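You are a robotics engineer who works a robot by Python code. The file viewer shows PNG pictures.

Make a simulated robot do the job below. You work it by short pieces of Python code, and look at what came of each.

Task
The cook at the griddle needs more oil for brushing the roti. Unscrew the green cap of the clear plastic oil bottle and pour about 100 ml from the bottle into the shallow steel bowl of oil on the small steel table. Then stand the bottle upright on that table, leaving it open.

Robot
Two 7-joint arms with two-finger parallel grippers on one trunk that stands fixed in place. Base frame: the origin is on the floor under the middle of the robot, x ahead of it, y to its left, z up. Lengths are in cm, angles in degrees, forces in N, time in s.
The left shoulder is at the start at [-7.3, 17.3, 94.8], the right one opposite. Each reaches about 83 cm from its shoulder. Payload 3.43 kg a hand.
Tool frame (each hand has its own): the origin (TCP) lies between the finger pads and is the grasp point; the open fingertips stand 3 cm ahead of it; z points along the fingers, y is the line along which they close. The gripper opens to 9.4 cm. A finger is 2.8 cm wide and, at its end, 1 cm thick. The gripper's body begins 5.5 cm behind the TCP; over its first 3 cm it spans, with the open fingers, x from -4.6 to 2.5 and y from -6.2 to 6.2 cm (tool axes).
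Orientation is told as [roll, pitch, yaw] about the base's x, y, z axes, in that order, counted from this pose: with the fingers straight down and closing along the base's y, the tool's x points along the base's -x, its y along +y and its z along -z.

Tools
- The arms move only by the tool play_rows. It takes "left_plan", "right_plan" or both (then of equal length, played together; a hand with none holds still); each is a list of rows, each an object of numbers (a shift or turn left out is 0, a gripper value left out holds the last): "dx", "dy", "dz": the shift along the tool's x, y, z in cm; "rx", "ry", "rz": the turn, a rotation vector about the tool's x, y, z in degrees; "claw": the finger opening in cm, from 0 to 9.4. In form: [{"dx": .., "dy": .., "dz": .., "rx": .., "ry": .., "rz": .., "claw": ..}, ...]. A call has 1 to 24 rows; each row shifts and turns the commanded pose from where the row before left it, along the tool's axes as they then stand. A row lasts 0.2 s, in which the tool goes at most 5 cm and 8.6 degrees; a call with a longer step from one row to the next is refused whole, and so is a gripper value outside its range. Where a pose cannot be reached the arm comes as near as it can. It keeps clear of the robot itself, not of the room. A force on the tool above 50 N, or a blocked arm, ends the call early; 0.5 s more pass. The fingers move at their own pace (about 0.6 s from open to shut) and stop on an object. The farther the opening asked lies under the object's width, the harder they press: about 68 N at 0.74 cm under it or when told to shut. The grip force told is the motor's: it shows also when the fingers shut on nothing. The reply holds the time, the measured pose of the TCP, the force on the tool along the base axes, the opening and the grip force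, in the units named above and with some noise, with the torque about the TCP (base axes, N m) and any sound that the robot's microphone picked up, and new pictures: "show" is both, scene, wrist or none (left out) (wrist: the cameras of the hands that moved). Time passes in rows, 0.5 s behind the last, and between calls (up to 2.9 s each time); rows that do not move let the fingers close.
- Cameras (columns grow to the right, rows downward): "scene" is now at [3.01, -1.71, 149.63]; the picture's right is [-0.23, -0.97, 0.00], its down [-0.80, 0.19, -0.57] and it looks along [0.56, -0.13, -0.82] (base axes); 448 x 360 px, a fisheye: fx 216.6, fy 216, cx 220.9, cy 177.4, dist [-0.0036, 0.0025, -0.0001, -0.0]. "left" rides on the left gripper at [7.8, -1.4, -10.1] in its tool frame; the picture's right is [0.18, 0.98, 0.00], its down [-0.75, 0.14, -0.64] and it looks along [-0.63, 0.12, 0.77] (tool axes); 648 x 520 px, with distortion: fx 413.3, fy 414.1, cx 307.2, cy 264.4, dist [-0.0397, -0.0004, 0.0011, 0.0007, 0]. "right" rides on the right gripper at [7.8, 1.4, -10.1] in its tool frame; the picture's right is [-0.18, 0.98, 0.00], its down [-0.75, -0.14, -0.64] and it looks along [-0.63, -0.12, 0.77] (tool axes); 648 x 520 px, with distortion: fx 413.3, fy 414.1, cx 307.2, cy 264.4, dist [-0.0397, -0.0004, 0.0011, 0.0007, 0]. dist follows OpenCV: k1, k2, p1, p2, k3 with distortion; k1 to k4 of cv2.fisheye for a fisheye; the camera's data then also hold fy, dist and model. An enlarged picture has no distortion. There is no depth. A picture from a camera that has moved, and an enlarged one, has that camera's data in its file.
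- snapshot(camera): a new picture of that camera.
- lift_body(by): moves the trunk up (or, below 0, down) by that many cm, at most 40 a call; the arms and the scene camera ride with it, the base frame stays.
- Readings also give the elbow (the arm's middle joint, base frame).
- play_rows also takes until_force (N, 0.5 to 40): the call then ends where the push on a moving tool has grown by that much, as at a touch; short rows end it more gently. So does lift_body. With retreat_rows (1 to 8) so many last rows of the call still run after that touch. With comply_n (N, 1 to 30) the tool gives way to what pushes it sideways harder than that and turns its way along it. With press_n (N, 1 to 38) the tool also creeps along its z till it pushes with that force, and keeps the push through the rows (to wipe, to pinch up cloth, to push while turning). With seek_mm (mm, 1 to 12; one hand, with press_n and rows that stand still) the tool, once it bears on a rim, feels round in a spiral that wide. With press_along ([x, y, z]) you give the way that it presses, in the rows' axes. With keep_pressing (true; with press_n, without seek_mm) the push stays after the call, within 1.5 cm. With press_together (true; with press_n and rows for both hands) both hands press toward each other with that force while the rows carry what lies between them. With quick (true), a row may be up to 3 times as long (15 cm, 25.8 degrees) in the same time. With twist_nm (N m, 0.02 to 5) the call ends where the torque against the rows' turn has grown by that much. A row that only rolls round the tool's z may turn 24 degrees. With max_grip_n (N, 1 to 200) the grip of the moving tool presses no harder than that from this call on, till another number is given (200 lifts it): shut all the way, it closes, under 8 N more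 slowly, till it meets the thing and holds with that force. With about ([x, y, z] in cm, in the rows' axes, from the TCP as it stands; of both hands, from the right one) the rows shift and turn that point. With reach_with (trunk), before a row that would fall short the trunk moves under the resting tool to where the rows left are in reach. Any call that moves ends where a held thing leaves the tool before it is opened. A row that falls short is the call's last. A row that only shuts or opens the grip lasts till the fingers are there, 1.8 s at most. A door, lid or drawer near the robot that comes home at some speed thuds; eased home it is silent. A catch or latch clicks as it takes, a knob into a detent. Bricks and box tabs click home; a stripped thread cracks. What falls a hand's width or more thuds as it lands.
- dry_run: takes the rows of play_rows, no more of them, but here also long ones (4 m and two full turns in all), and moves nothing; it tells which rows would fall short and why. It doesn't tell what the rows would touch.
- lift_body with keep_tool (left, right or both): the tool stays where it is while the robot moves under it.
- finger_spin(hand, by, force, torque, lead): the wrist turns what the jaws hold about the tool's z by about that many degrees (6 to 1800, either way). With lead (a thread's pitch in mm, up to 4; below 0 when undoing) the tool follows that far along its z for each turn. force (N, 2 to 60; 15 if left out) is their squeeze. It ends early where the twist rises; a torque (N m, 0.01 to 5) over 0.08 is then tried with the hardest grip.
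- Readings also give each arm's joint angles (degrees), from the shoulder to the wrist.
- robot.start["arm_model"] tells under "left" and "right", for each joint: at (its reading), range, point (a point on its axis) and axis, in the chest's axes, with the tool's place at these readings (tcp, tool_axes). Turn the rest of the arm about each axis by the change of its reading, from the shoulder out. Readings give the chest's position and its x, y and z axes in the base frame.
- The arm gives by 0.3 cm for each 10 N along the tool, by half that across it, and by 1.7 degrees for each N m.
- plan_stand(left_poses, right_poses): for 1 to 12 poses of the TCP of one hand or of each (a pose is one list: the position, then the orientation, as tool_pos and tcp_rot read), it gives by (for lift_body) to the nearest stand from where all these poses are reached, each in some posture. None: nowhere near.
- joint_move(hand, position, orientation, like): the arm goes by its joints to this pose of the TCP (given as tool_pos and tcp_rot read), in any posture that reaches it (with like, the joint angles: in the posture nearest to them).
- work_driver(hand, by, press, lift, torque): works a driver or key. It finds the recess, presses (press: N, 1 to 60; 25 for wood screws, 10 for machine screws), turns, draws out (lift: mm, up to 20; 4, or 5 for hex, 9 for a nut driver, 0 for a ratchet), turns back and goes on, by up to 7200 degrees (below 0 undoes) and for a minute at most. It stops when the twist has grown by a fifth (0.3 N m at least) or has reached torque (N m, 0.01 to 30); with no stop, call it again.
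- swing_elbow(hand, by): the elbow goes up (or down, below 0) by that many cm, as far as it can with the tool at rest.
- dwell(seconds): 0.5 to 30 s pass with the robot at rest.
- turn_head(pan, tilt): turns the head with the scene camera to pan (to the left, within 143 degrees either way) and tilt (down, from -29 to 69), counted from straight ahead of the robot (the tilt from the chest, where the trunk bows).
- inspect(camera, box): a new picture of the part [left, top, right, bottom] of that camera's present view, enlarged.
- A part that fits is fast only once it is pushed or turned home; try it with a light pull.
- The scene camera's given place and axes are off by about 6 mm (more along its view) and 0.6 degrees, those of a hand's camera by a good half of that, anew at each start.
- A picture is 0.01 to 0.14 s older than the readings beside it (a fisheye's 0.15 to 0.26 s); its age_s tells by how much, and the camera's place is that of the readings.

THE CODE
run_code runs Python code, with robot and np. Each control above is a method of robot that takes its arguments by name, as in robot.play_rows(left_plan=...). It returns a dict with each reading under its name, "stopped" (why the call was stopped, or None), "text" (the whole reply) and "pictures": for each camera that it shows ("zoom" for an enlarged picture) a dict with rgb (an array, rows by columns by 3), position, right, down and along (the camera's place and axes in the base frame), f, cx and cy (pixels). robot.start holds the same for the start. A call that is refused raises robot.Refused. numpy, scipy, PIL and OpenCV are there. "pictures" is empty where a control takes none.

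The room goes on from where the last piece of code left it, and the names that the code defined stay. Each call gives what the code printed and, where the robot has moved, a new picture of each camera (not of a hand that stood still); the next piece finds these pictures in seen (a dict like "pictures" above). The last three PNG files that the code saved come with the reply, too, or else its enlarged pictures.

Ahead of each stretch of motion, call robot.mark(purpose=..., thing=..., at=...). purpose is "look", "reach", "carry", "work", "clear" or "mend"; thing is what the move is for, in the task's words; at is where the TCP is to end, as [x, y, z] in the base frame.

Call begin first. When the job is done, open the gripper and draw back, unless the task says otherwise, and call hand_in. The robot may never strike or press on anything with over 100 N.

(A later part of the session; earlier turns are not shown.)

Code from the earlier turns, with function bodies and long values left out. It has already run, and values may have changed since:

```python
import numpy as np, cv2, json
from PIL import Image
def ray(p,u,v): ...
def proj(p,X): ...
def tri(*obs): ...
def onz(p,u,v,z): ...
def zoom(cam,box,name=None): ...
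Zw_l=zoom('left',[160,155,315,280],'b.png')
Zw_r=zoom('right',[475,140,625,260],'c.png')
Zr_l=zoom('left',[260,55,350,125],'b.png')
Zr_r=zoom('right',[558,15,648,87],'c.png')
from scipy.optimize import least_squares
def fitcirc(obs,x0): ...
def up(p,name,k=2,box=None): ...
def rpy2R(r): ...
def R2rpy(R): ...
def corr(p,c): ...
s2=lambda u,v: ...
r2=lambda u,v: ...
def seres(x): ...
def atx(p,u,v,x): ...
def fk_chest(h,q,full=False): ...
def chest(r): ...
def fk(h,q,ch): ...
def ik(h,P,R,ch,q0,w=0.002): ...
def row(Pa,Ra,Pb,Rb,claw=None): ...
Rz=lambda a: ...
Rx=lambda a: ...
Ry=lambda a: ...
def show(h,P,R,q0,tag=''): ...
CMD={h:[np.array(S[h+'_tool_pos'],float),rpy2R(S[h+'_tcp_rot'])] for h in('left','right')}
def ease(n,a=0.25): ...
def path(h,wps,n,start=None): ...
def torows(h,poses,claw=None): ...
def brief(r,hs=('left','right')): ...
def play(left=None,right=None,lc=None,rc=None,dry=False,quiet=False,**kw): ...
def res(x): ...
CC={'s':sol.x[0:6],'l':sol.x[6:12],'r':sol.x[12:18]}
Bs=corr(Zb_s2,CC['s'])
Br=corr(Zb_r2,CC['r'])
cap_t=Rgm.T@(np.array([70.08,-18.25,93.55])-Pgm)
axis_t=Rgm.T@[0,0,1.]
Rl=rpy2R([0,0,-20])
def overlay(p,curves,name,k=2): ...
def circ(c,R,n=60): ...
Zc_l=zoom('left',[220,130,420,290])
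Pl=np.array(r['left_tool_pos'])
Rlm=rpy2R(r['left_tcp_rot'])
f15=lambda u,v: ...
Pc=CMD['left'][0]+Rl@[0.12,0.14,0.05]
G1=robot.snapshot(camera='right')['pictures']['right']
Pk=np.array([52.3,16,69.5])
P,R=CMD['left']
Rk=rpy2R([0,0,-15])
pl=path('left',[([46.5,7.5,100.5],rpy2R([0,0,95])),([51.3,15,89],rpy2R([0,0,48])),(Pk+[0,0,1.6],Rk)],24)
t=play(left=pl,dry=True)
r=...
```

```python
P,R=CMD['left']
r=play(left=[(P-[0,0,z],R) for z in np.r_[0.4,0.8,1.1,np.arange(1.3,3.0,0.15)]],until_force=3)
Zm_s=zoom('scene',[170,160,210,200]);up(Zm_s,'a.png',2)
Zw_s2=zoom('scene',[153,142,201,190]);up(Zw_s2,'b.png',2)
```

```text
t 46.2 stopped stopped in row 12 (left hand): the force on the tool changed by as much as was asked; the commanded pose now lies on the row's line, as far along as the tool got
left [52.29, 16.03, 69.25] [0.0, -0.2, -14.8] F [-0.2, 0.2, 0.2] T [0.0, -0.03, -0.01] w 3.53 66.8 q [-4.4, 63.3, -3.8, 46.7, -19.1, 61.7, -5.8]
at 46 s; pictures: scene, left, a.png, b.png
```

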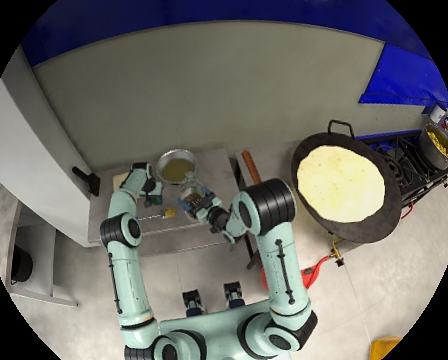

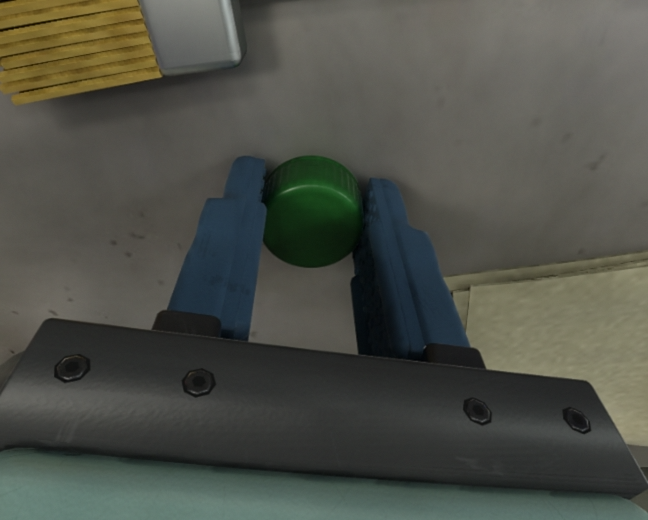

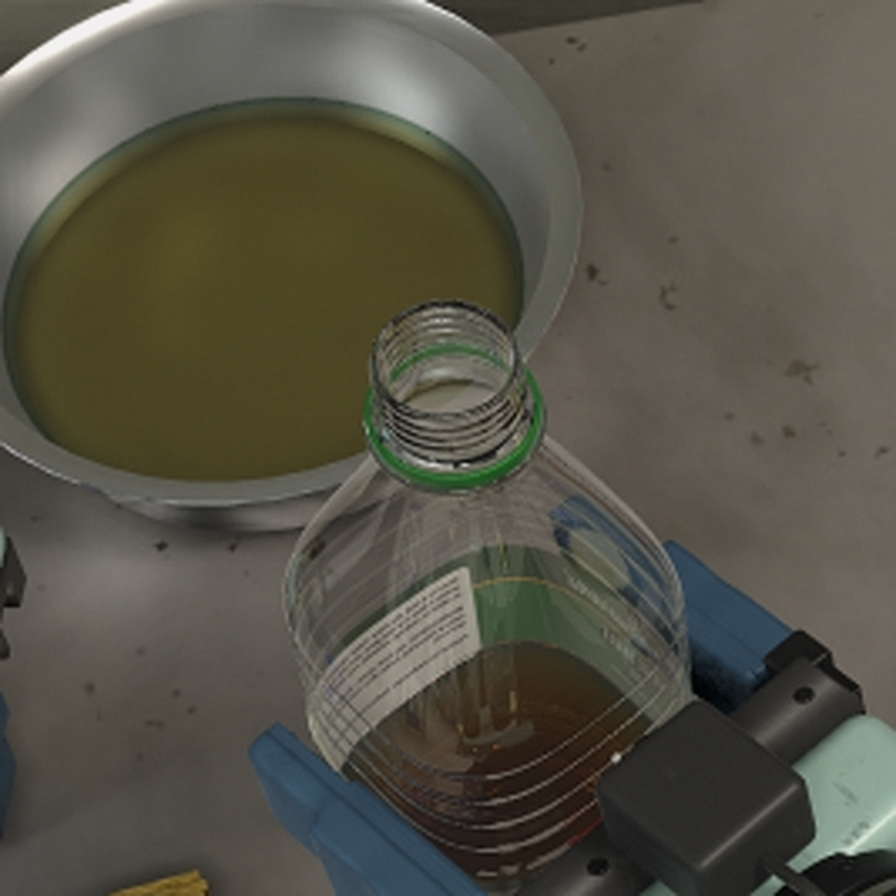

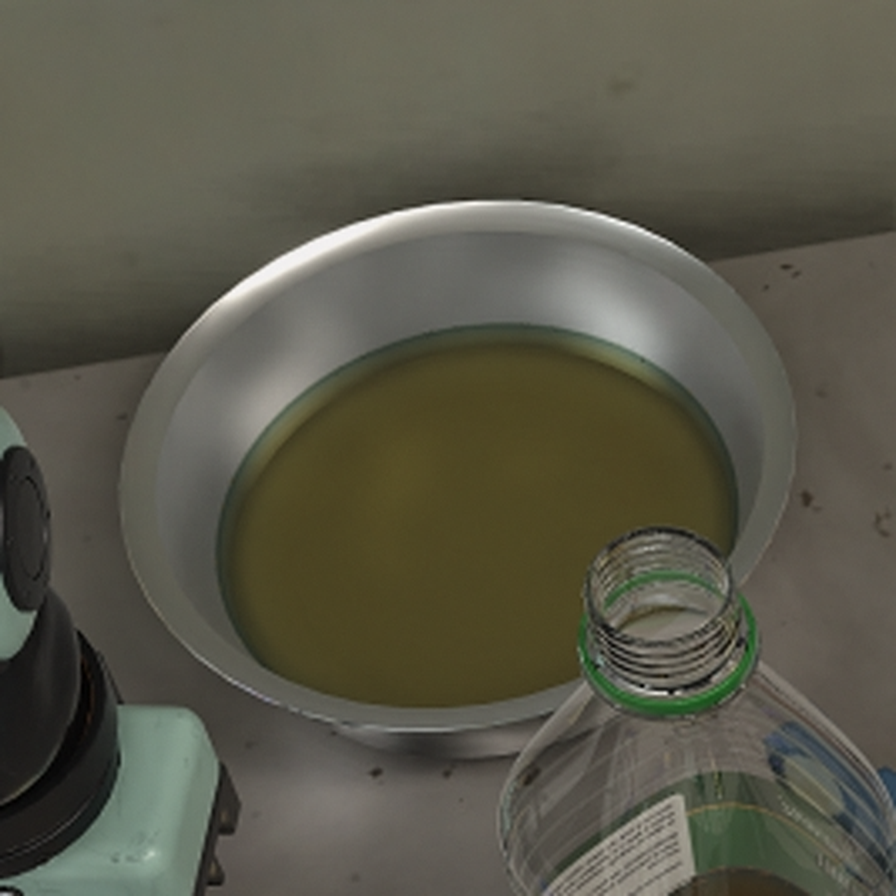

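```python
L3=corr(seen['left'],CC['l'])
print('speck',tri((L3,52,331),(corr(Zw_l,CC['l']),455,89),(corr(Zw_r,CC['r']),345,68)))
print('brush corner',tri((L3,161,77),(corr(Zr_l,CC['l']),345,399),(corr(Zr_r,CC['r']),386,352)))
Ws=corr(Zw_s2,CC['s']);Wl=corr(Zw_l,CC['l']);Wr=corr(Zw_r,CC['r'])
oil_s=[r2(*q) for q in [(500,323),(738,500),(216,555),(300,392),(680,382),(250,655),(600,338),(400,338)]]
oil_l=[(127,215),(335,406),(524,255),(165,322),(480,357),(240,381),(160,135)]
oil_r=[(445,210),(420,135),(415,310),(335,392)]
print('oil',fitcirc([(Ws,oil_s),(Wl,oil_l),(Wr,oil_r)],[66,4,68,7.7]))
in_s=[r2(*q) for q in [(490,231),(765,440),(156,495),(300,283),(690,290)]];in_l=[(338,472),(545,290),(160,400),(480,432)];in_r=[(527,235),(490,150),(490,350)]
print('inner rim',fitcirc([(Ws,in_s),(Wl,in_l),(Wr,in_r)],[66,4,71,9]))
# oil level in bottle at start
o,dd=ray(Bs,*s2(560,591));print('oil in bottle',o+dd*(70.08+3.85-o[0])/dd[0]);o,dd=ray(Br,*r2(630,680));print(o+dd*(70.08+3.85-o[0])/dd[0])
g=np.arange(-4,4.01,.1);zz=np.arange(.15,27.2,.1);X,Y,Z=np.meshgrid(g,g,zz,indexing='ij')
a=np.interp(Z,[0,1,18.6,20.3,22.1,24.2,27.2],[3.3,3.92,3.92,3.45,2.5,1.45,1.35]);n=np.interp(Z,[18.6,24],[3.18,2])
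for nm,ins in (('square',(np.abs(X)/a)**n+(np.abs(Y)/a)**n<1),('round',np.hypot(X,Y)<a*1.02)):
    y,z=Y[ins],Z[ins];print(nm,'cap',ins.sum()/1000,'V(8.8)',(z<8.8).sum()/1000)
    print({th:round(((z-27.2)*np.cos(np.radians(th))-(y-1.35)*np.sin(np.radians(th))<0).sum()/1000) for th in (70,75,78,80,82,84,85,86,87,88,89,90,91,92,94)})
```

```text
speck (array([56.9 ,  6.77, 69.34]), [1.63, 1.56, 0.81])
brush corner (array([47.33, 12.31, 67.71]), [0.07, 0.07, 0.04])
oil (array([66.46,  3.99, 68.15,  7.88]), array([-0.01,  0.02, -0.01,  0.06,  0.04,  0.03, -0.  ,  0.07,  0.01,
       -0.04, -0.02, -0.02, -0.06, -0.04, -0.04, -0.05,  0.04,  0.02,
       -0.02]))
inner rim (array([66.53,  3.99, 71.14,  8.95]), array([ 0.09,  0.04,  0.01,  0.04,  0.19, -0.02, -0.12, -0.33,  0.06,
        0.05,  0.02, -0.02]))
oil in bottle [ 73.93       -19.24086959  75.36449685]
[ 73.93       -17.74315521  75.29404437]
square cap 1194.171 V(8.8) 472.111
{70: 1090, 75: 1005, 78: 919, 80: 835, 82: 740, 84: 643, 85: 594, 86: 545, 87: 496, 88: 447, 89: 399, 90: 351, 91: 304, 92: 257, 94: 168}
round cap 1096.143 V(8.8) 430.119
{70: 1003, 75: 929, 78: 852, 80: 777, 82: 688, 84: 593, 85: 544, 86: 495, 87: 446, 88: 398, 89: 350, 90: 303, 91: 257, 92: 213, 94: 134}
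at 46 s; pictures: none, as the robot has not moved
```

```python
Rt0=rpy2R([0,-80,0]);lip_b=np.array([0,1.4,14.1])
def pourpose(th,yaw=2.):
    Rb=Rz(yaw)@Rx(-th);o=Rb@lip_b
    P=np.array([66.2,3.3,0])-o;P[2]=np.interp(th,[60,85,100],[81,80,80.5])
    return P,Rb@Rt0
P,R=CMD['left']
Pv=np.array([47,22,88.]);Rv=rpy2R([0,-20,-48])
robot.mark(purpose='clear',thing='green cap',at=Pv.tolist())
r=play(left=[(P,R)],lc=5.2)
pl=path('left',[(P+[0,0,3],R),(P+[-1,1.2,9],rpy2R([0,-6,-26])),(Pv,Rv)],12)
pl+= [pl[-1]]*8
pr=path('right',[([52.5,-8,83],Rz(17)@Rx(-16)@Rt0),([62,-10,82],Rz(6)@Rx(-43)@Rt0),pourpose(68)],20)
print(np.round([p for p,_ in pr],1))
q=r['right_joint angles']
for th in (68,80,90,95): q=show('right',*pourpose(th),q,str(th))
t=play(left=pl,right=pr,dry=True);print(t)
if 'every row' in t:
    robot.mark(purpose='carry',thing='oil bottle',at=pr[-1][0].tolist())
    r=play(left=pl,right=pr,lc=[5.2]*4+[9.4]*16);print(r['chest position'])
```

```text
t 46.7 stopped None
left [52.29, 16.03, 69.23] [0.0, -0.2, -14.8] F [1.5, 0.8, 0.2] T [0.03, 0.04, 0.0] w 5.19 0.1 q [-4.4, 63.3, -3.8, 46.7, -19.1, 61.7, -5.8]
[[ 42.3  -1.2  82. ]
 [ 43.   -1.8  82.1]
 [ 44.3  -2.7  82.3]
 [ 46.1  -4.   82.5]
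 [ 48.3  -5.5  82.7]
 [ 50.7  -7.   82.9]
 [ 52.9  -8.2  83. ]
 [ 55.   -9.   83. ]
 [ 56.8  -9.5  82.9]
 [ 58.5  -9.8  82.7]
 [ 60.  -10.   82.4]
 [ 61.4 -10.   82.1]
 [ 62.5 -10.   81.9]
 [ 63.6 -10.1  81.6]
 [ 64.6 -10.1  81.3]
 [ 65.4 -10.2  81.1]
 [ 65.9 -10.2  80.9]
 [ 66.3 -10.3  80.8]
 [ 66.6 -10.3  80.7]
 [ 66.7 -10.3  80.7]]
68 right [ 66.7 -10.3  80.7] [-30.  74. -46.  65.  32. -40. -68.] 0.0 elbow [ 23.  -7. 100.] wrist [46. -8. 82.]
80 right [ 66.7 -10.8  80.2] [-31.  78. -51.  64.  34. -41. -77.] 0.0 elbow [23. -6. 99.] wrist [46. -8. 81.]
90 right [ 66.7 -10.8  80.2] [-32.  80. -54.  63.  36. -42. -85.] 0.0 elbow [22. -5. 98.] wrist [46. -8. 80.]
95 right [ 66.7 -10.6  80.3] [-32.  81. -56.  63.  37. -42. -89.] 0.0 elbow [22. -5. 98.] wrist [46. -8. 80.]
every row is in reach
t 51.1 stopped None
left [46.97, 21.87, 87.89] [0.1, -19.9, -48.2] F [0.0, -0.6, 0.9] T [0.01, -0.03, 0.0] w 9.37 0.0 q [10.8, 26.1, 12.2, 79.9, -11.4, 51.9, -49.2]
right [66.78, -10.44, 80.38] [-85.3, -22.4, 81.1] F [-0.2, 0.1, -3.6] T [0.22, -0.01, 0.0] w 8.06 32.9 q [-34.5, 79.5, -58.3, 65.3, 33.9, -35.4, -57.4]
[-10.3, -0.03, 95.29]
at 51 s; pictures: scene, right, left
```

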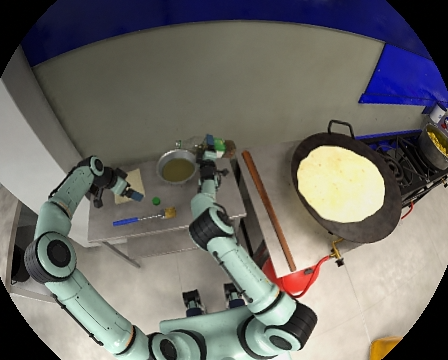

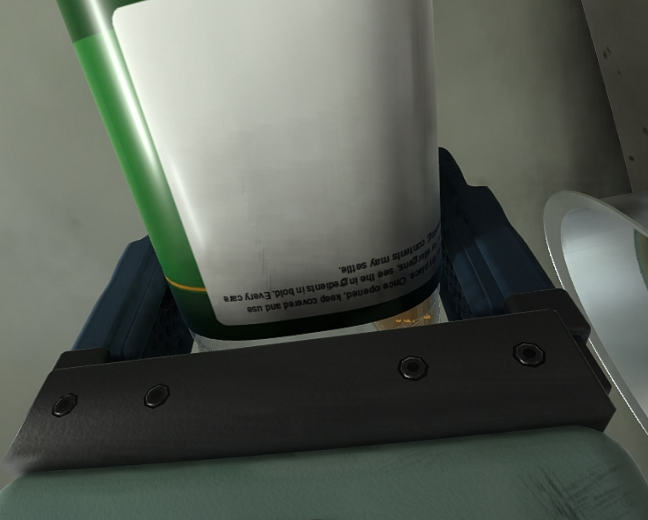

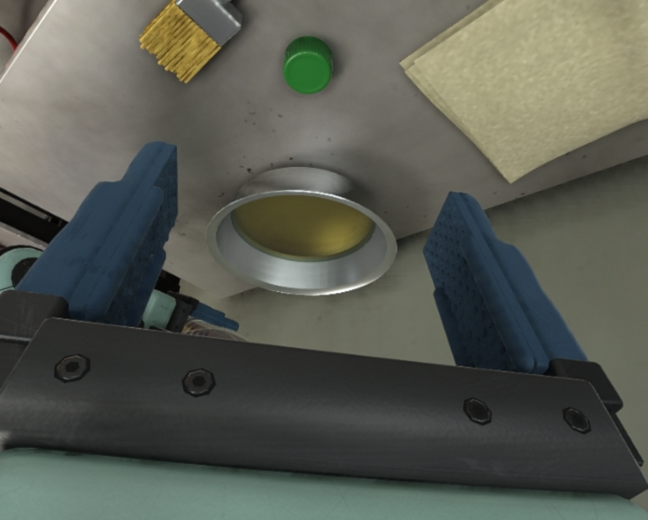

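```python
d=robot.dwell(seconds=3);print(d['right_mean force'],d['right_tool_pos'],d['right_tcp_rot']);W0=np.array(d['right_mean force'])
def bstate(r):
    P=np.array(r['right_tool_pos']);R=rpy2R(r['right_tcp_rot']);ax=R@axis_t
    return np.degrees(np.arccos(ax[2])),P+R@cap_t-0.2*ax
print(bstate(d))
BOXL=[200,160,410,330];BOXS=[150,125,215,190]
Bl0=zoom('left',BOXL);Bs0=zoom('scene',BOXS)
overlay(corr(Bl0,CC['l']),[circ([66.46,3.99,68.15],7.88),circ([66.46,3.99,71.74],9.87),circ([66.46,3.99,71.14],8.95)],'a.png')
overlay(corr(Bs0,CC['s']),[circ([66.46,3.99,68.15],7.88),[bstate(d)[1]]],'b.png')
z=zoom('scene',[165,110,245,190]);up(z,'c.png',2)
```

```text
[-0.13, 0.05, -4.61] [66.77, -10.41, 80.39] [-85.4, -22.4, 81.1]
(np.float64(67.2468938632354), array([66.38027102,  2.58737534, 85.79052272]))
at 54 s; pictures: scene, a.png, b.png, c.png
```

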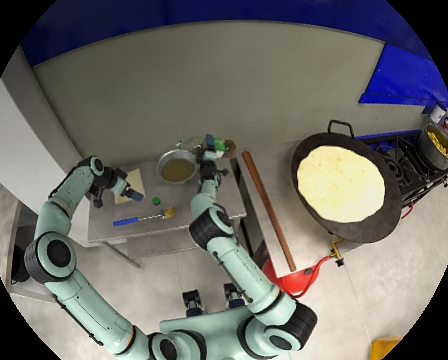

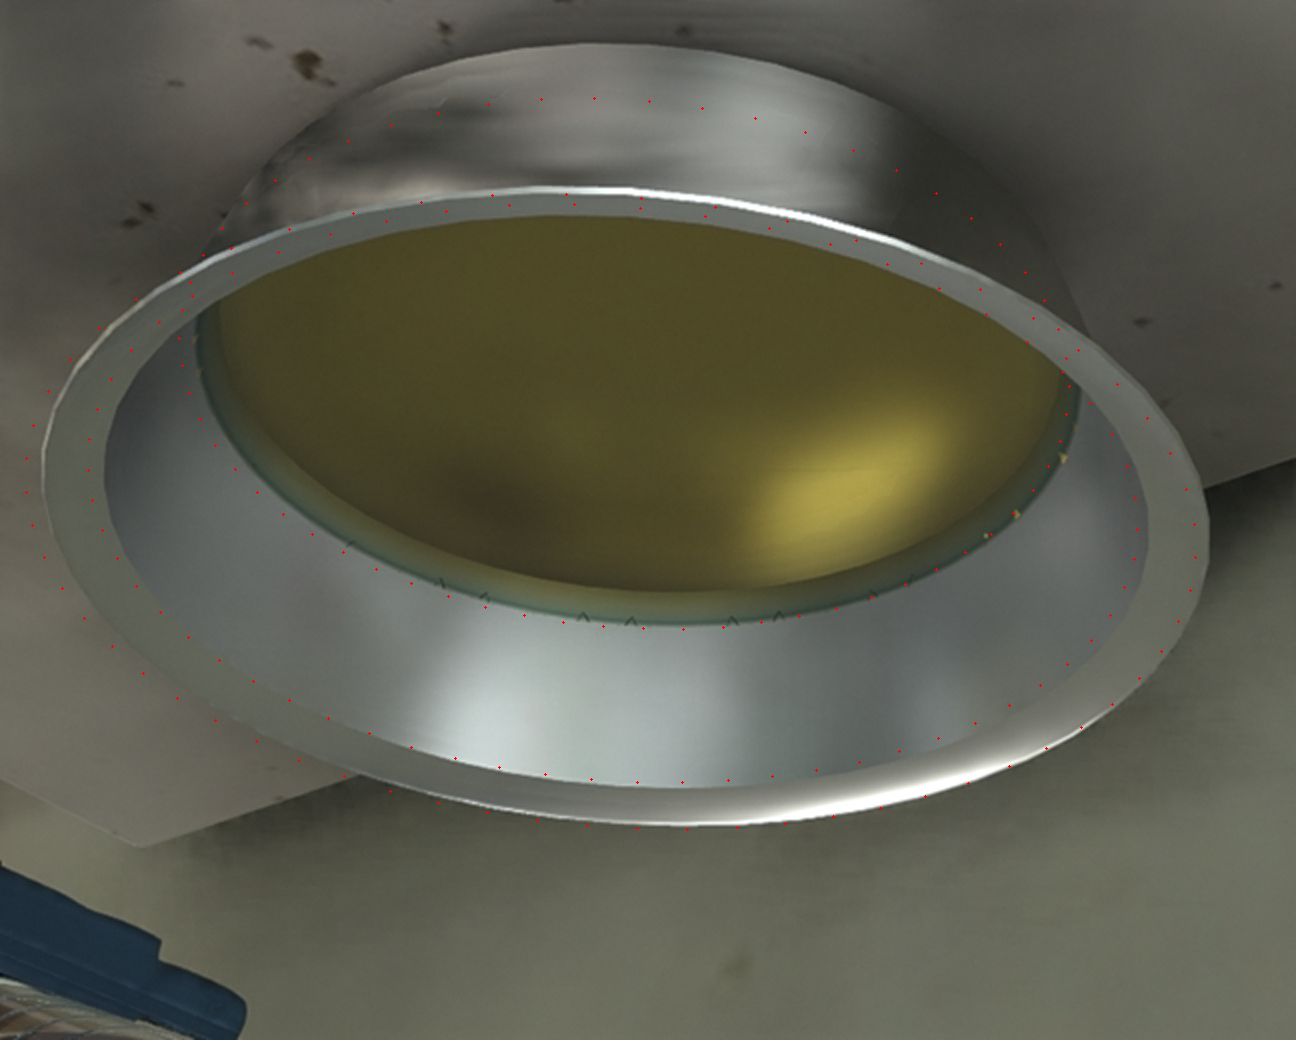

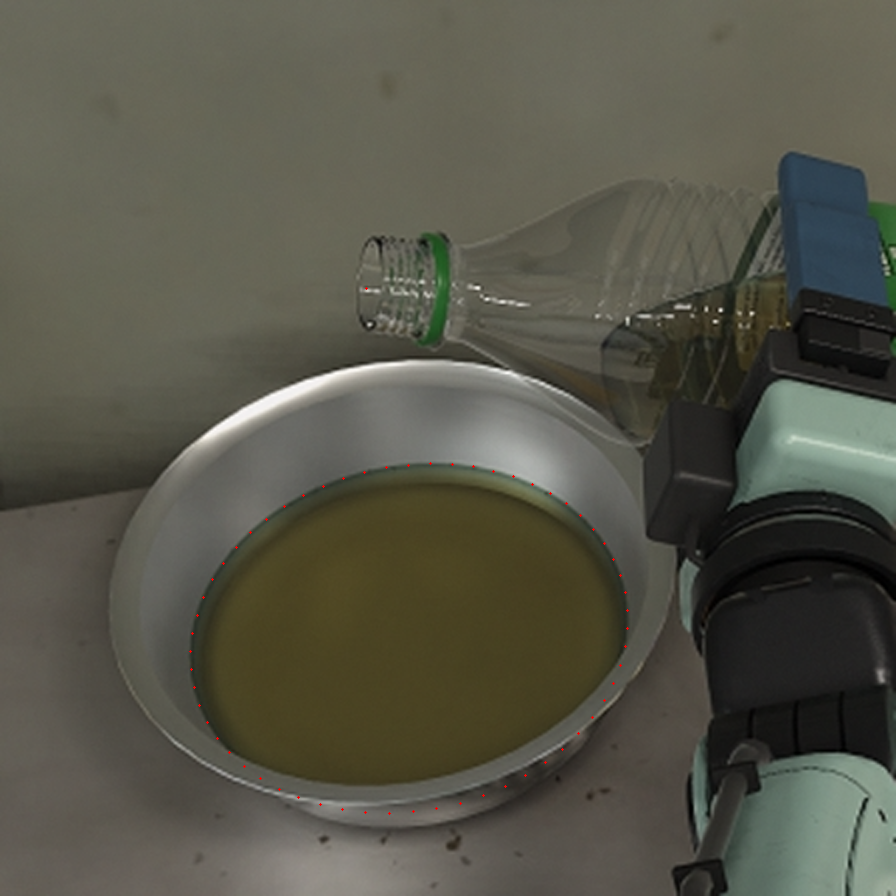

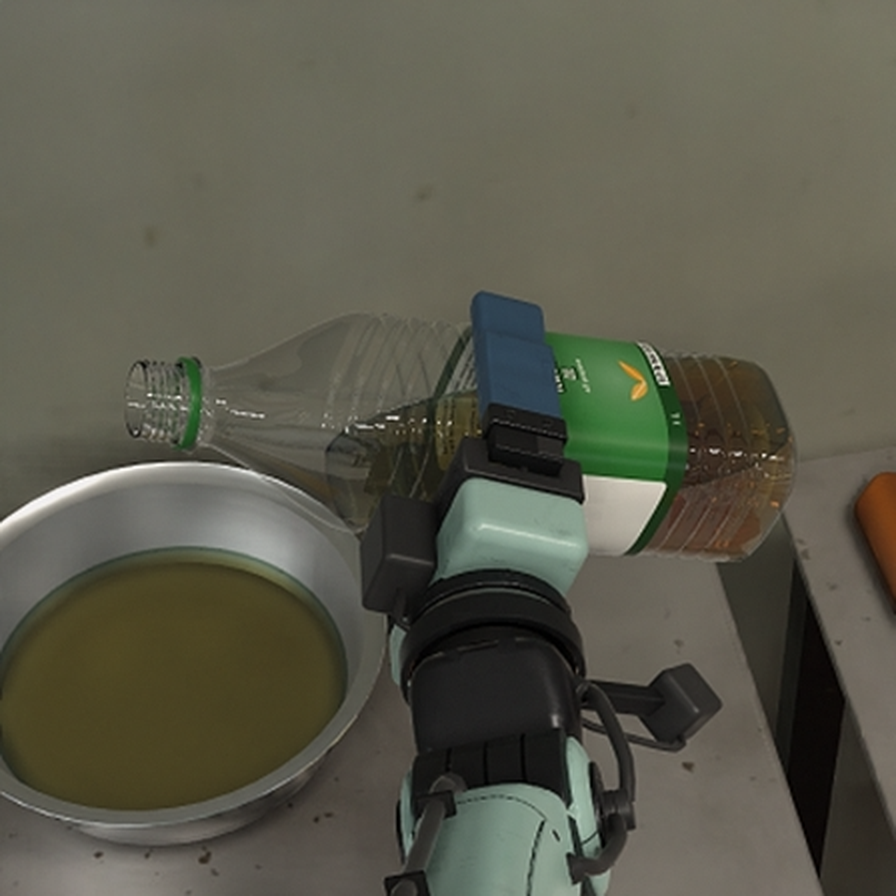

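```python
from scipy.ndimage import map_coordinates,gaussian_filter1d
Blc=corr(Bl0,CC['l'])
e_oil=[(197,330),(240,458),(350,545),(500,603),(660,625),(830,609),(990,538),(1081,400)]
e_in=[(104,470),(160,615),(400,745),(680,788),(950,745),(1148,520),(1060,370),(800,240),(570,216),(300,262)]
e_out=[(42,480),(130,650),(360,776),(690,826),(1000,769),(1209,530),(1090,333),(570,186),(230,249)]
def f(x):
    rr=[]
    for pts,z,R in ((e_oil,x[2],x[3]),(e_in,x[4],x[5]),(e_out,71.74,x[6])):
        for q in pts:
            o,dd=ray(Blc,*r2(*q));X=o+dd*(z-o[2])/dd[2];rr.append(np.hypot(*(X[:2]-x[:2]))-R)
    return rr
s=least_squares(f,[66.4,4,68.1,7.9,71.1,8.95,9.87]);print(s.x.round(2),np.abs(s.fun).max())
cxw,cyw,zo,Ro,zi,Ri,Rout=s.x;kk=(Ri-Ro)/(zi-zo);print('slope',kk)
phi0=np.arctan2(cyw-Blc['position'][1],cxw-Blc['position'][0]);phis=phi0+np.radians(np.linspace(-45,45,91));zs=np.arange(67.2,73,.01)
PH,ZZ=np.meshgrid(phis,zs);RR=Ro+kk*(ZZ-zo)
UV=proj(Blc,np.stack([cxw+RR*np.cos(PH),cyw+RR*np.sin(PH),ZZ],-1).reshape(-1,3)).reshape(*PH.shape,2)
def unwrap(p): return np.stack([map_coordinates(p['rgb'][...,c].astype(float),[UV[...,1],UV[...,0]],order=1) for c in range(3)],-1)
def level(p):
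    U=np.log(unwrap(p).mean(-1)+5);g=np.median(gaussian_filter1d(U,3,axis=0,order=1),1)
    m=(zs>67.6)&(zs<70.7);gm=g[m];pk=[i for i in range(1,len(gm)-1) if gm[i]>=gm[max(0,i-12):i+13].max() and gm[i]>.5*gm.max()]
    m2=zs>71.6
    return zs[m][pk[-1]],zs[m2][g[m2].argmin()]
l0=level(Bl0);print(l0)
def ml(p):
    l=level(p);dz=(l[0]-l0[0])-(l[1]-l0[1]);return round(float(np.pi*(Ro+kk*dz/2)**2*dz),1)
for i in range(3):
    z=robot.inspect(camera='left',box=BOXL);print(z.get('t'),ml(z['pictures']['zoom']))
Image.fromarray(unwrap(Bl0)[::-1].astype(np.uint8)).resize((600,580)).save('a.png')
```

```text
[66.46  4.29 68.19  7.81 71.41  8.87  9.86] 0.14864123598296963
slope 0.3270100713398892
(np.float64(68.20000000000051), np.float64(72.14000000000253))
None 0.0
None 0.0
None 0.0
at 54 s; pictures: a.png
```

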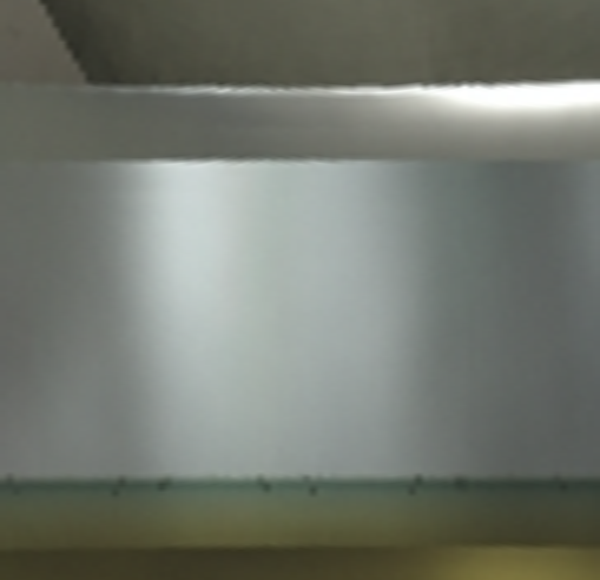

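```python
robot.mark(purpose='work',thing='pour oil from the bottle into the steel bowl',at=pourpose(90)[0].tolist())
LOG=[];IM=[]
def meas(r,th):
    p=zoom('left',BOXL);v=ml(p);LOG.append((r['t'],round(th,2),round(bstate(r)[0],2),v,r['right_wrist_force'][2]));IM.append(p);return v
r=play(right=[pourpose(t) for t in (69,71,73.5,76,78,79.5,80.5)],quiet=True);th=80.5
v=meas(r,th);rate=0;SC=None
for it in range(30):
    if r['stopped'] or v+rate*0.9>=97: break
    if v<3 and th>=93: break
    step=1.4 if (v<3 and th<86) else 1.0 if rate<5 else 0.6 if rate<10 else 0.25 if rate<16 else 0.0 if rate<25 else -0.5
    if v>75: step=min(step,0.3 if rate<6 else 0.05)
    th2=min(th+step,96)
    r=play(right=[pourpose((th+th2)/2),pourpose(th2)] if v<60 else [pourpose(th2)],quiet=True);th=th2
    v=meas(r,th);k=max(0,len(LOG)-3);rate=max(0,(v-LOG[k][3])/(LOG[-1][0]-LOG[k][0]))
    if SC is None and v>20: SC=zoom('scene',BOXS)
if v>=3:
    r=play(right=[pourpose(th-x) for x in (3,8,13,17,19)],quiet=True);th-=19;meas(r,th)
for l in LOG:print(l)
print(r['stopped'])
if SC: up(SC,'a.png',2)
up(IM[-2],'b.png',1.5);up(IM[-1],'c.png',1.5)
```

```text
(55.9, 80.5, np.float64(80.04), -1.9, -4.1)
(56.6, 81.9, np.float64(81.5), 0.0, -4.7)
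(57.3, 83.3, np.float64(82.9), 0.0, -4.6)
(58.4, 84.7, np.float64(84.31), 0.0, -4.8)
(59.3, 86.1, np.float64(85.76), 0.0, -4.9)
(60.2, 87.1, np.float64(86.48), -1.9, -4.9)
(61.0, 88.1, np.float64(87.24), 0.0, -4.5)
(62.0, 89.1, np.float64(88.19), 0.0, -3.6)
(62.8, 90.1, np.float64(89.62), 0.0, -4.5)
(64.0, 91.1, np.float64(90.66), -32.4, -4.1)
(64.9, 92.1, np.float64(91.51), -11.5, -4.4)
(66.0, 93.1, np.float64(92.57), -7.7, -3.0)
None
at 66 s; pictures: scene, right, b.png, c.png
```

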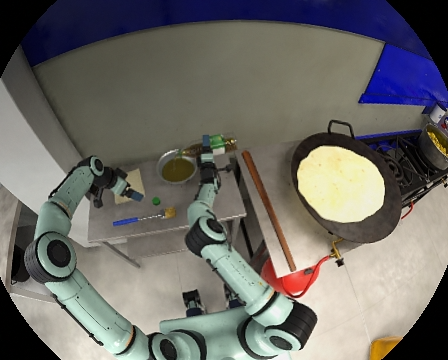

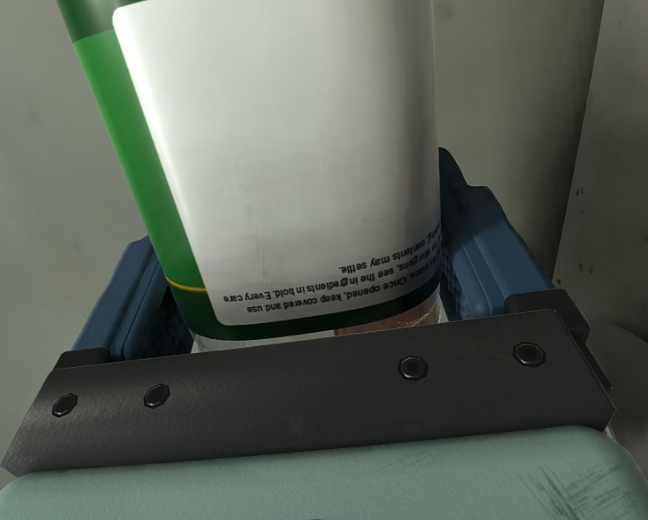

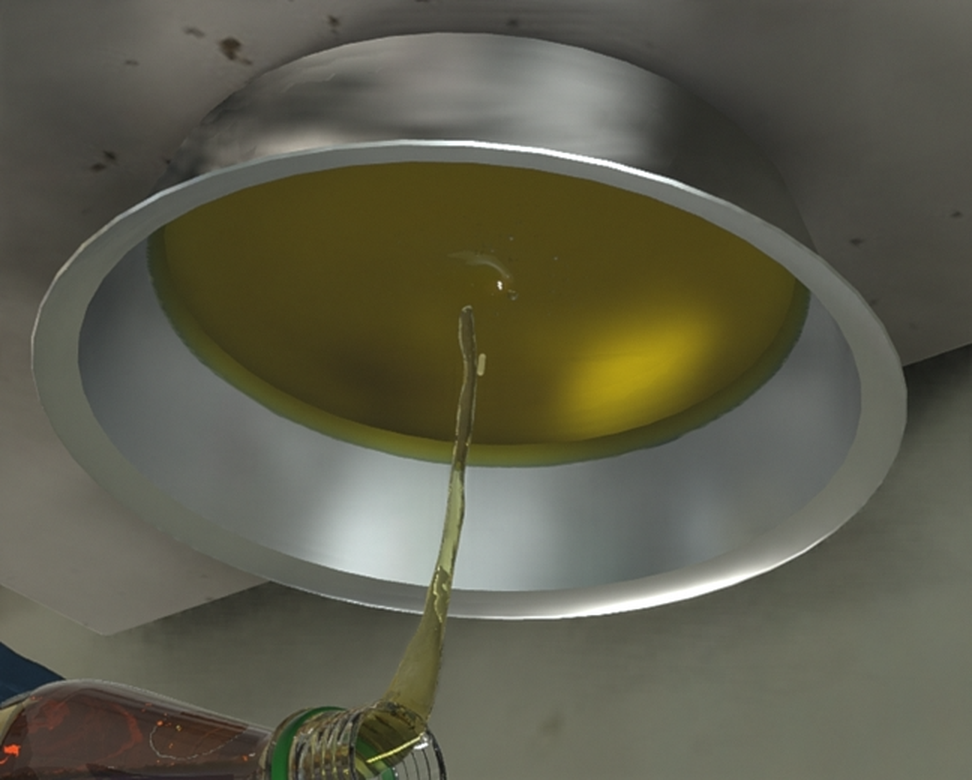

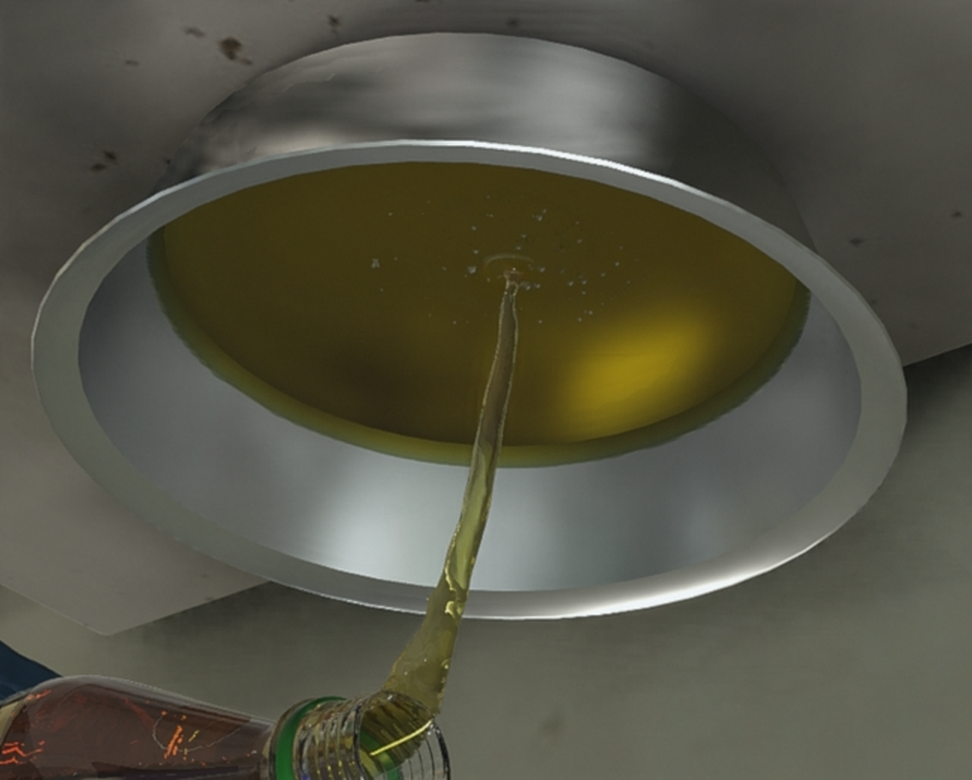

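```python
r=play(right=[pourpose(th-x) for x in (3,7,10,11)],quiet=True);th-=11;meas(r,th)
d=robot.dwell(seconds=3);print(d['t'],d['right_mean force'],W0);meas(d,th)
print(LOG[-2:])
print([level(p) for p in IM[7:]])
Image.fromarray(np.hstack([cv2.resize(unwrap(p)[::-1].astype(np.uint8),(170,580)) for p in IM[7:]])).save('a.png')
Image.fromarray(np.vstack([np.hstack([IM[8]['rgb'],IM[9]['rgb']]),np.hstack([IM[-2]['rgb'],IM[-1]['rgb']])])).save('b.png')
Bs1=zoom('scene',BOXS);overlay(corr(Bs1,CC['s']),[circ([66.46,3.99,68.15],7.88)],'c.png')
```

```text
73.5 [-0.06, -0.05, -3.73] [-0.13  0.05 -4.61]
[(70.3, 82.1, np.float64(81.29), 62.2, -3.7), (73.5, 82.1, np.float64(81.29), 91.9, -4.0)]
[(np.float64(68.20000000000051), np.float64(72.14000000000253)), (np.float64(68.20000000000051), np.float64(72.14000000000253)), (np.float64(68.04000000000043), np.float64(72.15000000000254)), (np.float64(68.14000000000048), np.float64(72.14000000000253)), (np.float64(68.1600000000005), np.float64(72.14000000000253)), (np.float64(68.52000000000068), np.float64(72.14000000000253)), (np.float64(68.67000000000075), np.float64(72.14000000000253))]
at 74 s; pictures: scene, right, a.png, b.png, c.png
```

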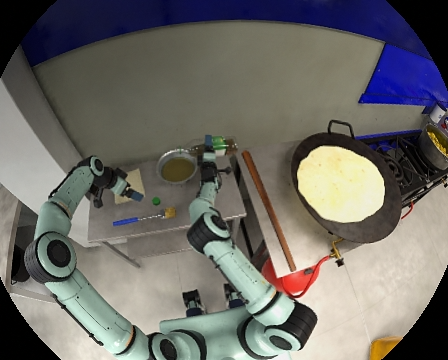

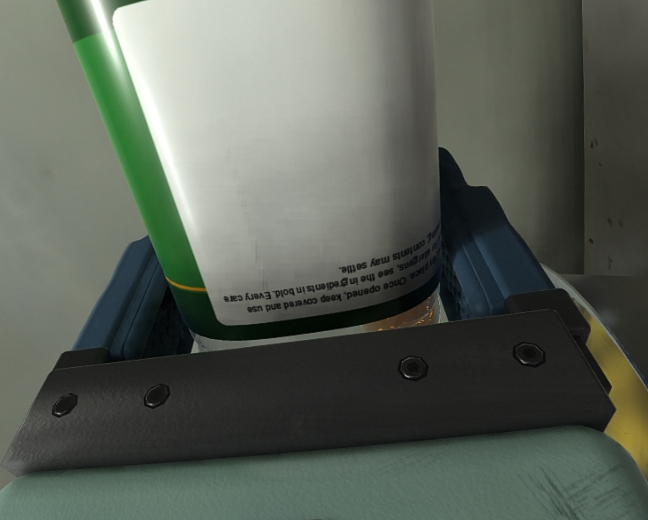

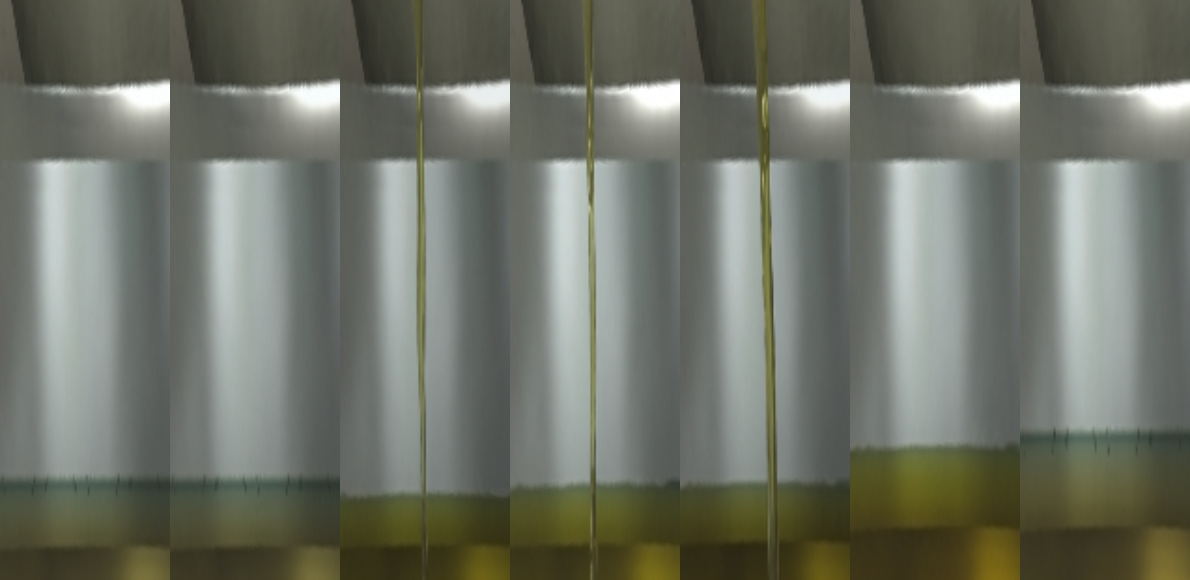

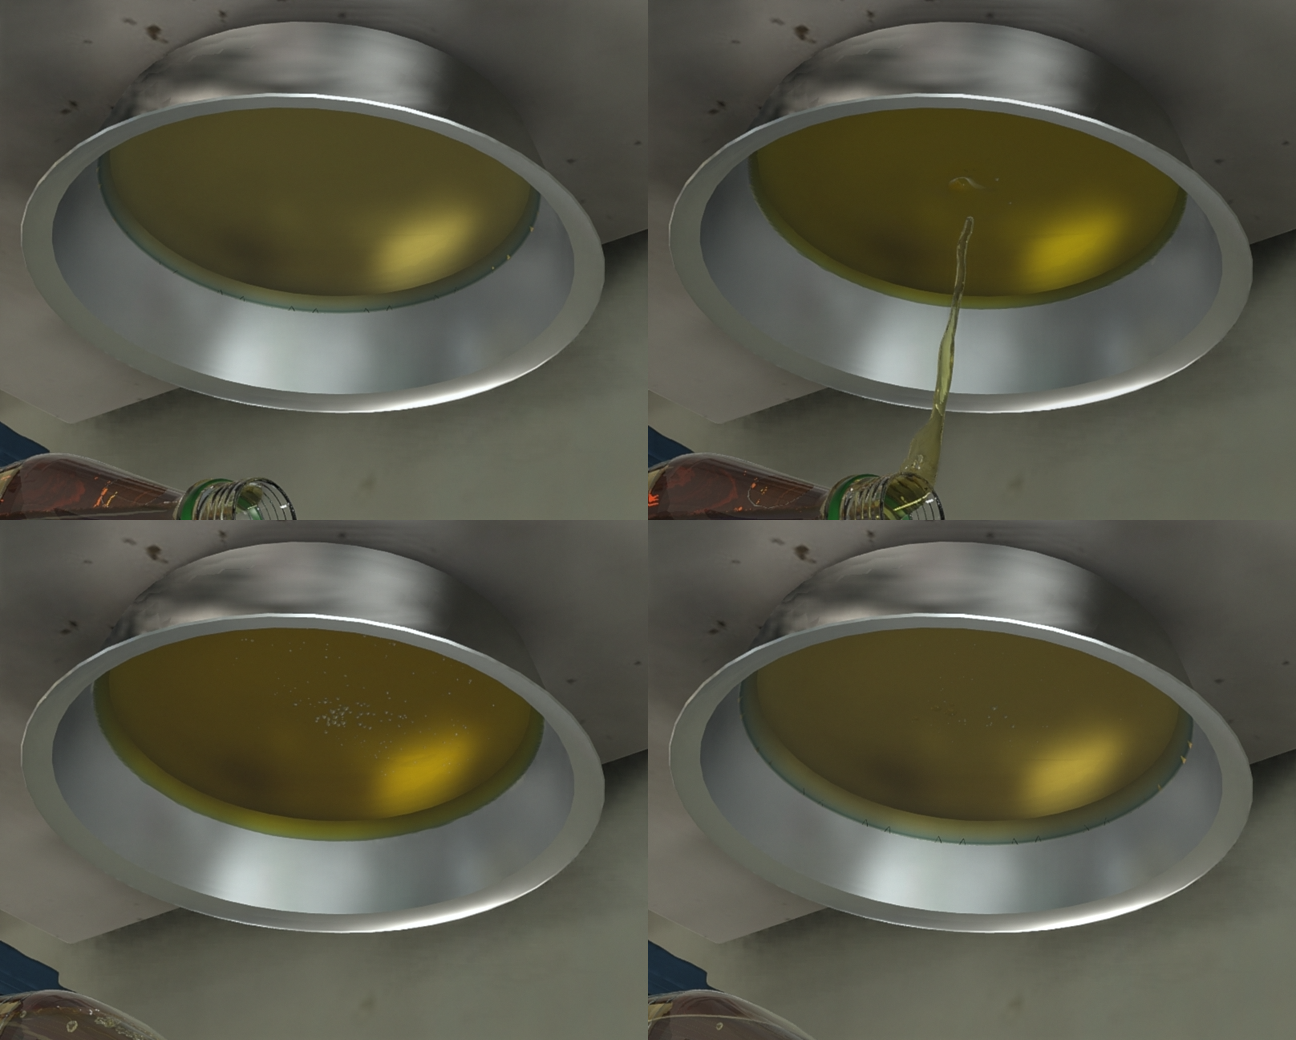

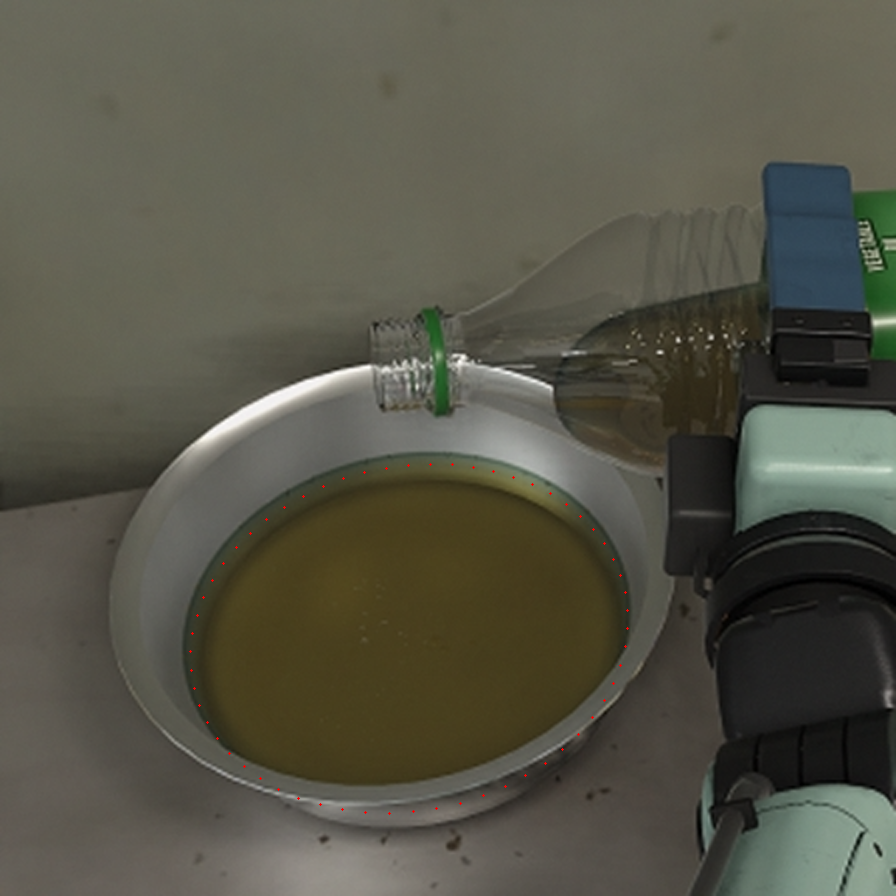

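```python
def level_s(p):
    pc=corr(Bs0,CC['s']);ph=np.radians(np.linspace(-30,50,81));PH,ZZ=np.meshgrid(ph,zs);RR=7.86+0.34*(ZZ-68.15)
    uv=proj(pc,np.stack([66.46+RR*np.cos(PH),3.99+RR*np.sin(PH),ZZ],-1).reshape(-1,3)).reshape(*PH.shape,2)
    U=map_coordinates(p['rgb'].astype(float).mean(-1),[uv[...,1],uv[...,0]],order=3)
    g=gaussian_filter1d(U,4,axis=0,order=1).mean(1);m=(zs>67.9)&(zs<69.5);m2=zs>71.7
    return zs[m][g[m].argmax()],zs[m2][g[m2].argmin()]
a,b=level_s(Bs0),level_s(Bs1);vs=np.pi*7.93**2*((b[0]-a[0])-(b[1]-a[1]));print(a,b,vs)
if vs>85:
    Pe=np.array([67.5,-15.5,79.3]);Re=Rz(3)@Rt0
    pr=path('right',[([66.8,-11.6,81.3],Rz(2)@Rx(-55)@Rt0),([67.3,-14.5,81.8],Rz(3)@Rx(-18)@Rt0),(Pe+[0,0,1.1],Re)],15)
    t=play(right=pr,dry=True);print(t)
    if 'every row' in t:
        robot.mark(purpose='carry',thing='oil bottle',at=Pe.tolist())
        r=play(right=pr);print(bstate(r))
```

```text
(np.float64(68.21000000000052), np.float64(72.40000000000266)) (np.float64(68.68000000000076), np.float64(72.40000000000266)) 92.85260773506002
every row is in reach
t 76.9 stopped None
right [67.65, -15.36, 80.13] [2.3, -79.5, 0.9] F [0.1, -0.5, -3.0] T [-0.03, 0.02, 0.0] w 8.07 32.3 q [-11.3, 61.5, -21.1, 66.3, -3.8, -35.3, 1.4]
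(np.float64(0.679343888812808), array([ 67.82007975, -15.38380978,  94.20905558]))
at 77 s; pictures: scene, right
```

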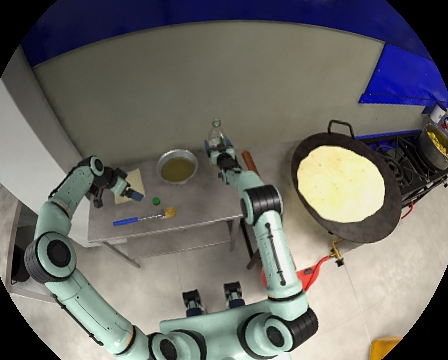

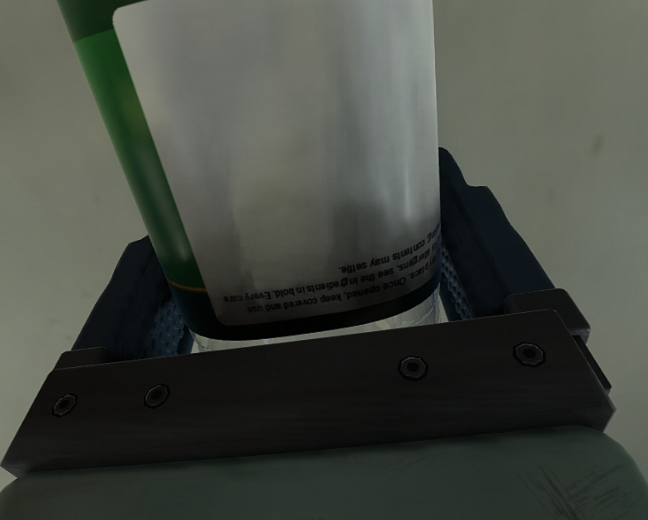

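```python
P,R=CMD['right']
r=play(right=[(P-[0,0,z],R) for z in np.r_[0.25,0.5,np.arange(0.65,1.7,0.1)]],until_force=4)
d=robot.dwell(seconds=0.6);print(d['right_mean force'],d['right_tool_pos'],bstate(d))
```

```text
t 79.3 stopped stopped in row 10 (right hand): the force on the tool changed by as much as was asked; the commanded pose now lies on the row's line, as far along as the tool got
right [67.59, -15.57, 79.27] [1.8, -79.6, 1.2] F [0.4, 0.5, 1.2] T [-0.03, -0.02, 0.0] w 8.07 32.7 q [-10.8, 62.7, -21.0, 65.5, -3.8, -35.9, 1.4]
[0.36, -0.23, -0.1] [67.58, -15.62, 79.28] (np.float64(0.6780667223460676), array([ 67.72560067, -15.6802233 ,  93.35922134]))
at 80 s; pictures: scene, right
```

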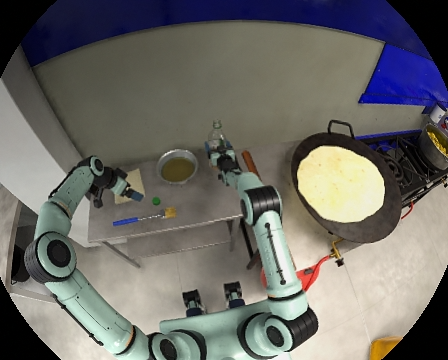

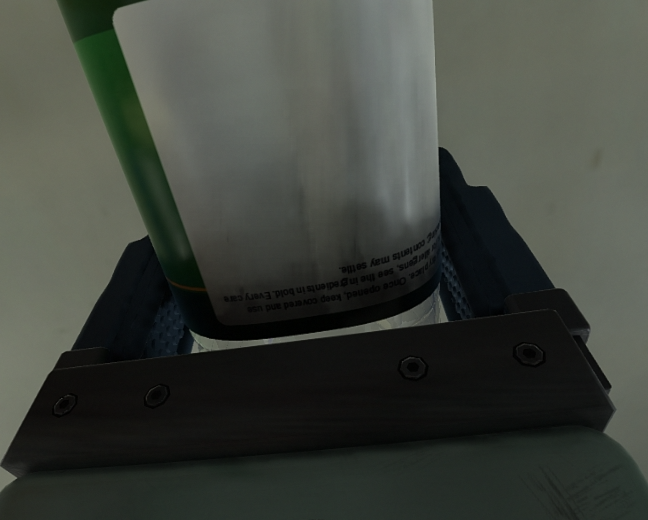

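```python
P,R=CMD['right'];end=P-17*R[:,2]+[0,0,3]
robot.mark(purpose='clear',thing='oil bottle',at=end.tolist())
r=play(right=[(P,R)],rc=9.4)
assert r['right_grip_width']>9.2
pr=[(P-17*u*R[:,2]+np.array([0,0,3*u*u]),R) for u in ease(11,0.35)]
r=play(right=pr)
E1=zoom('scene',[140,110,255,225]);up(E1,'a.png',2.5)
E2=zoom('left',[130,20,470,330]);up(E2,'b.png',1.5)
print(ml(zoom('left',BOXL)))
E3=zoom('scene',[186,114,248,176]);up(E3,'c.png',2)
```

```text
t 80.4 stopped None
right [67.59, -15.61, 79.31] [3.0, -79.6, 0.1] F [-0.5, 0.1, -1.0] T [-0.03, -0.01, 0.0] w 9.38 0.0 q [-10.7, 62.6, -20.9, 65.6, -3.9, -35.9, 1.6]
t 83.0 stopped None
right [50.9, -16.42, 85.31] [3.2, -79.6, -0.2] F [0.4, 0.2, -0.2] T [-0.01, 0.02, 0.0] w 9.38 0.0 q [-19.2, 35.4, -23.1, 117.1, -3.4, -59.6, -5.2]
91.9
at 83 s; pictures: scene, right, a.png, b.png, c.png
```

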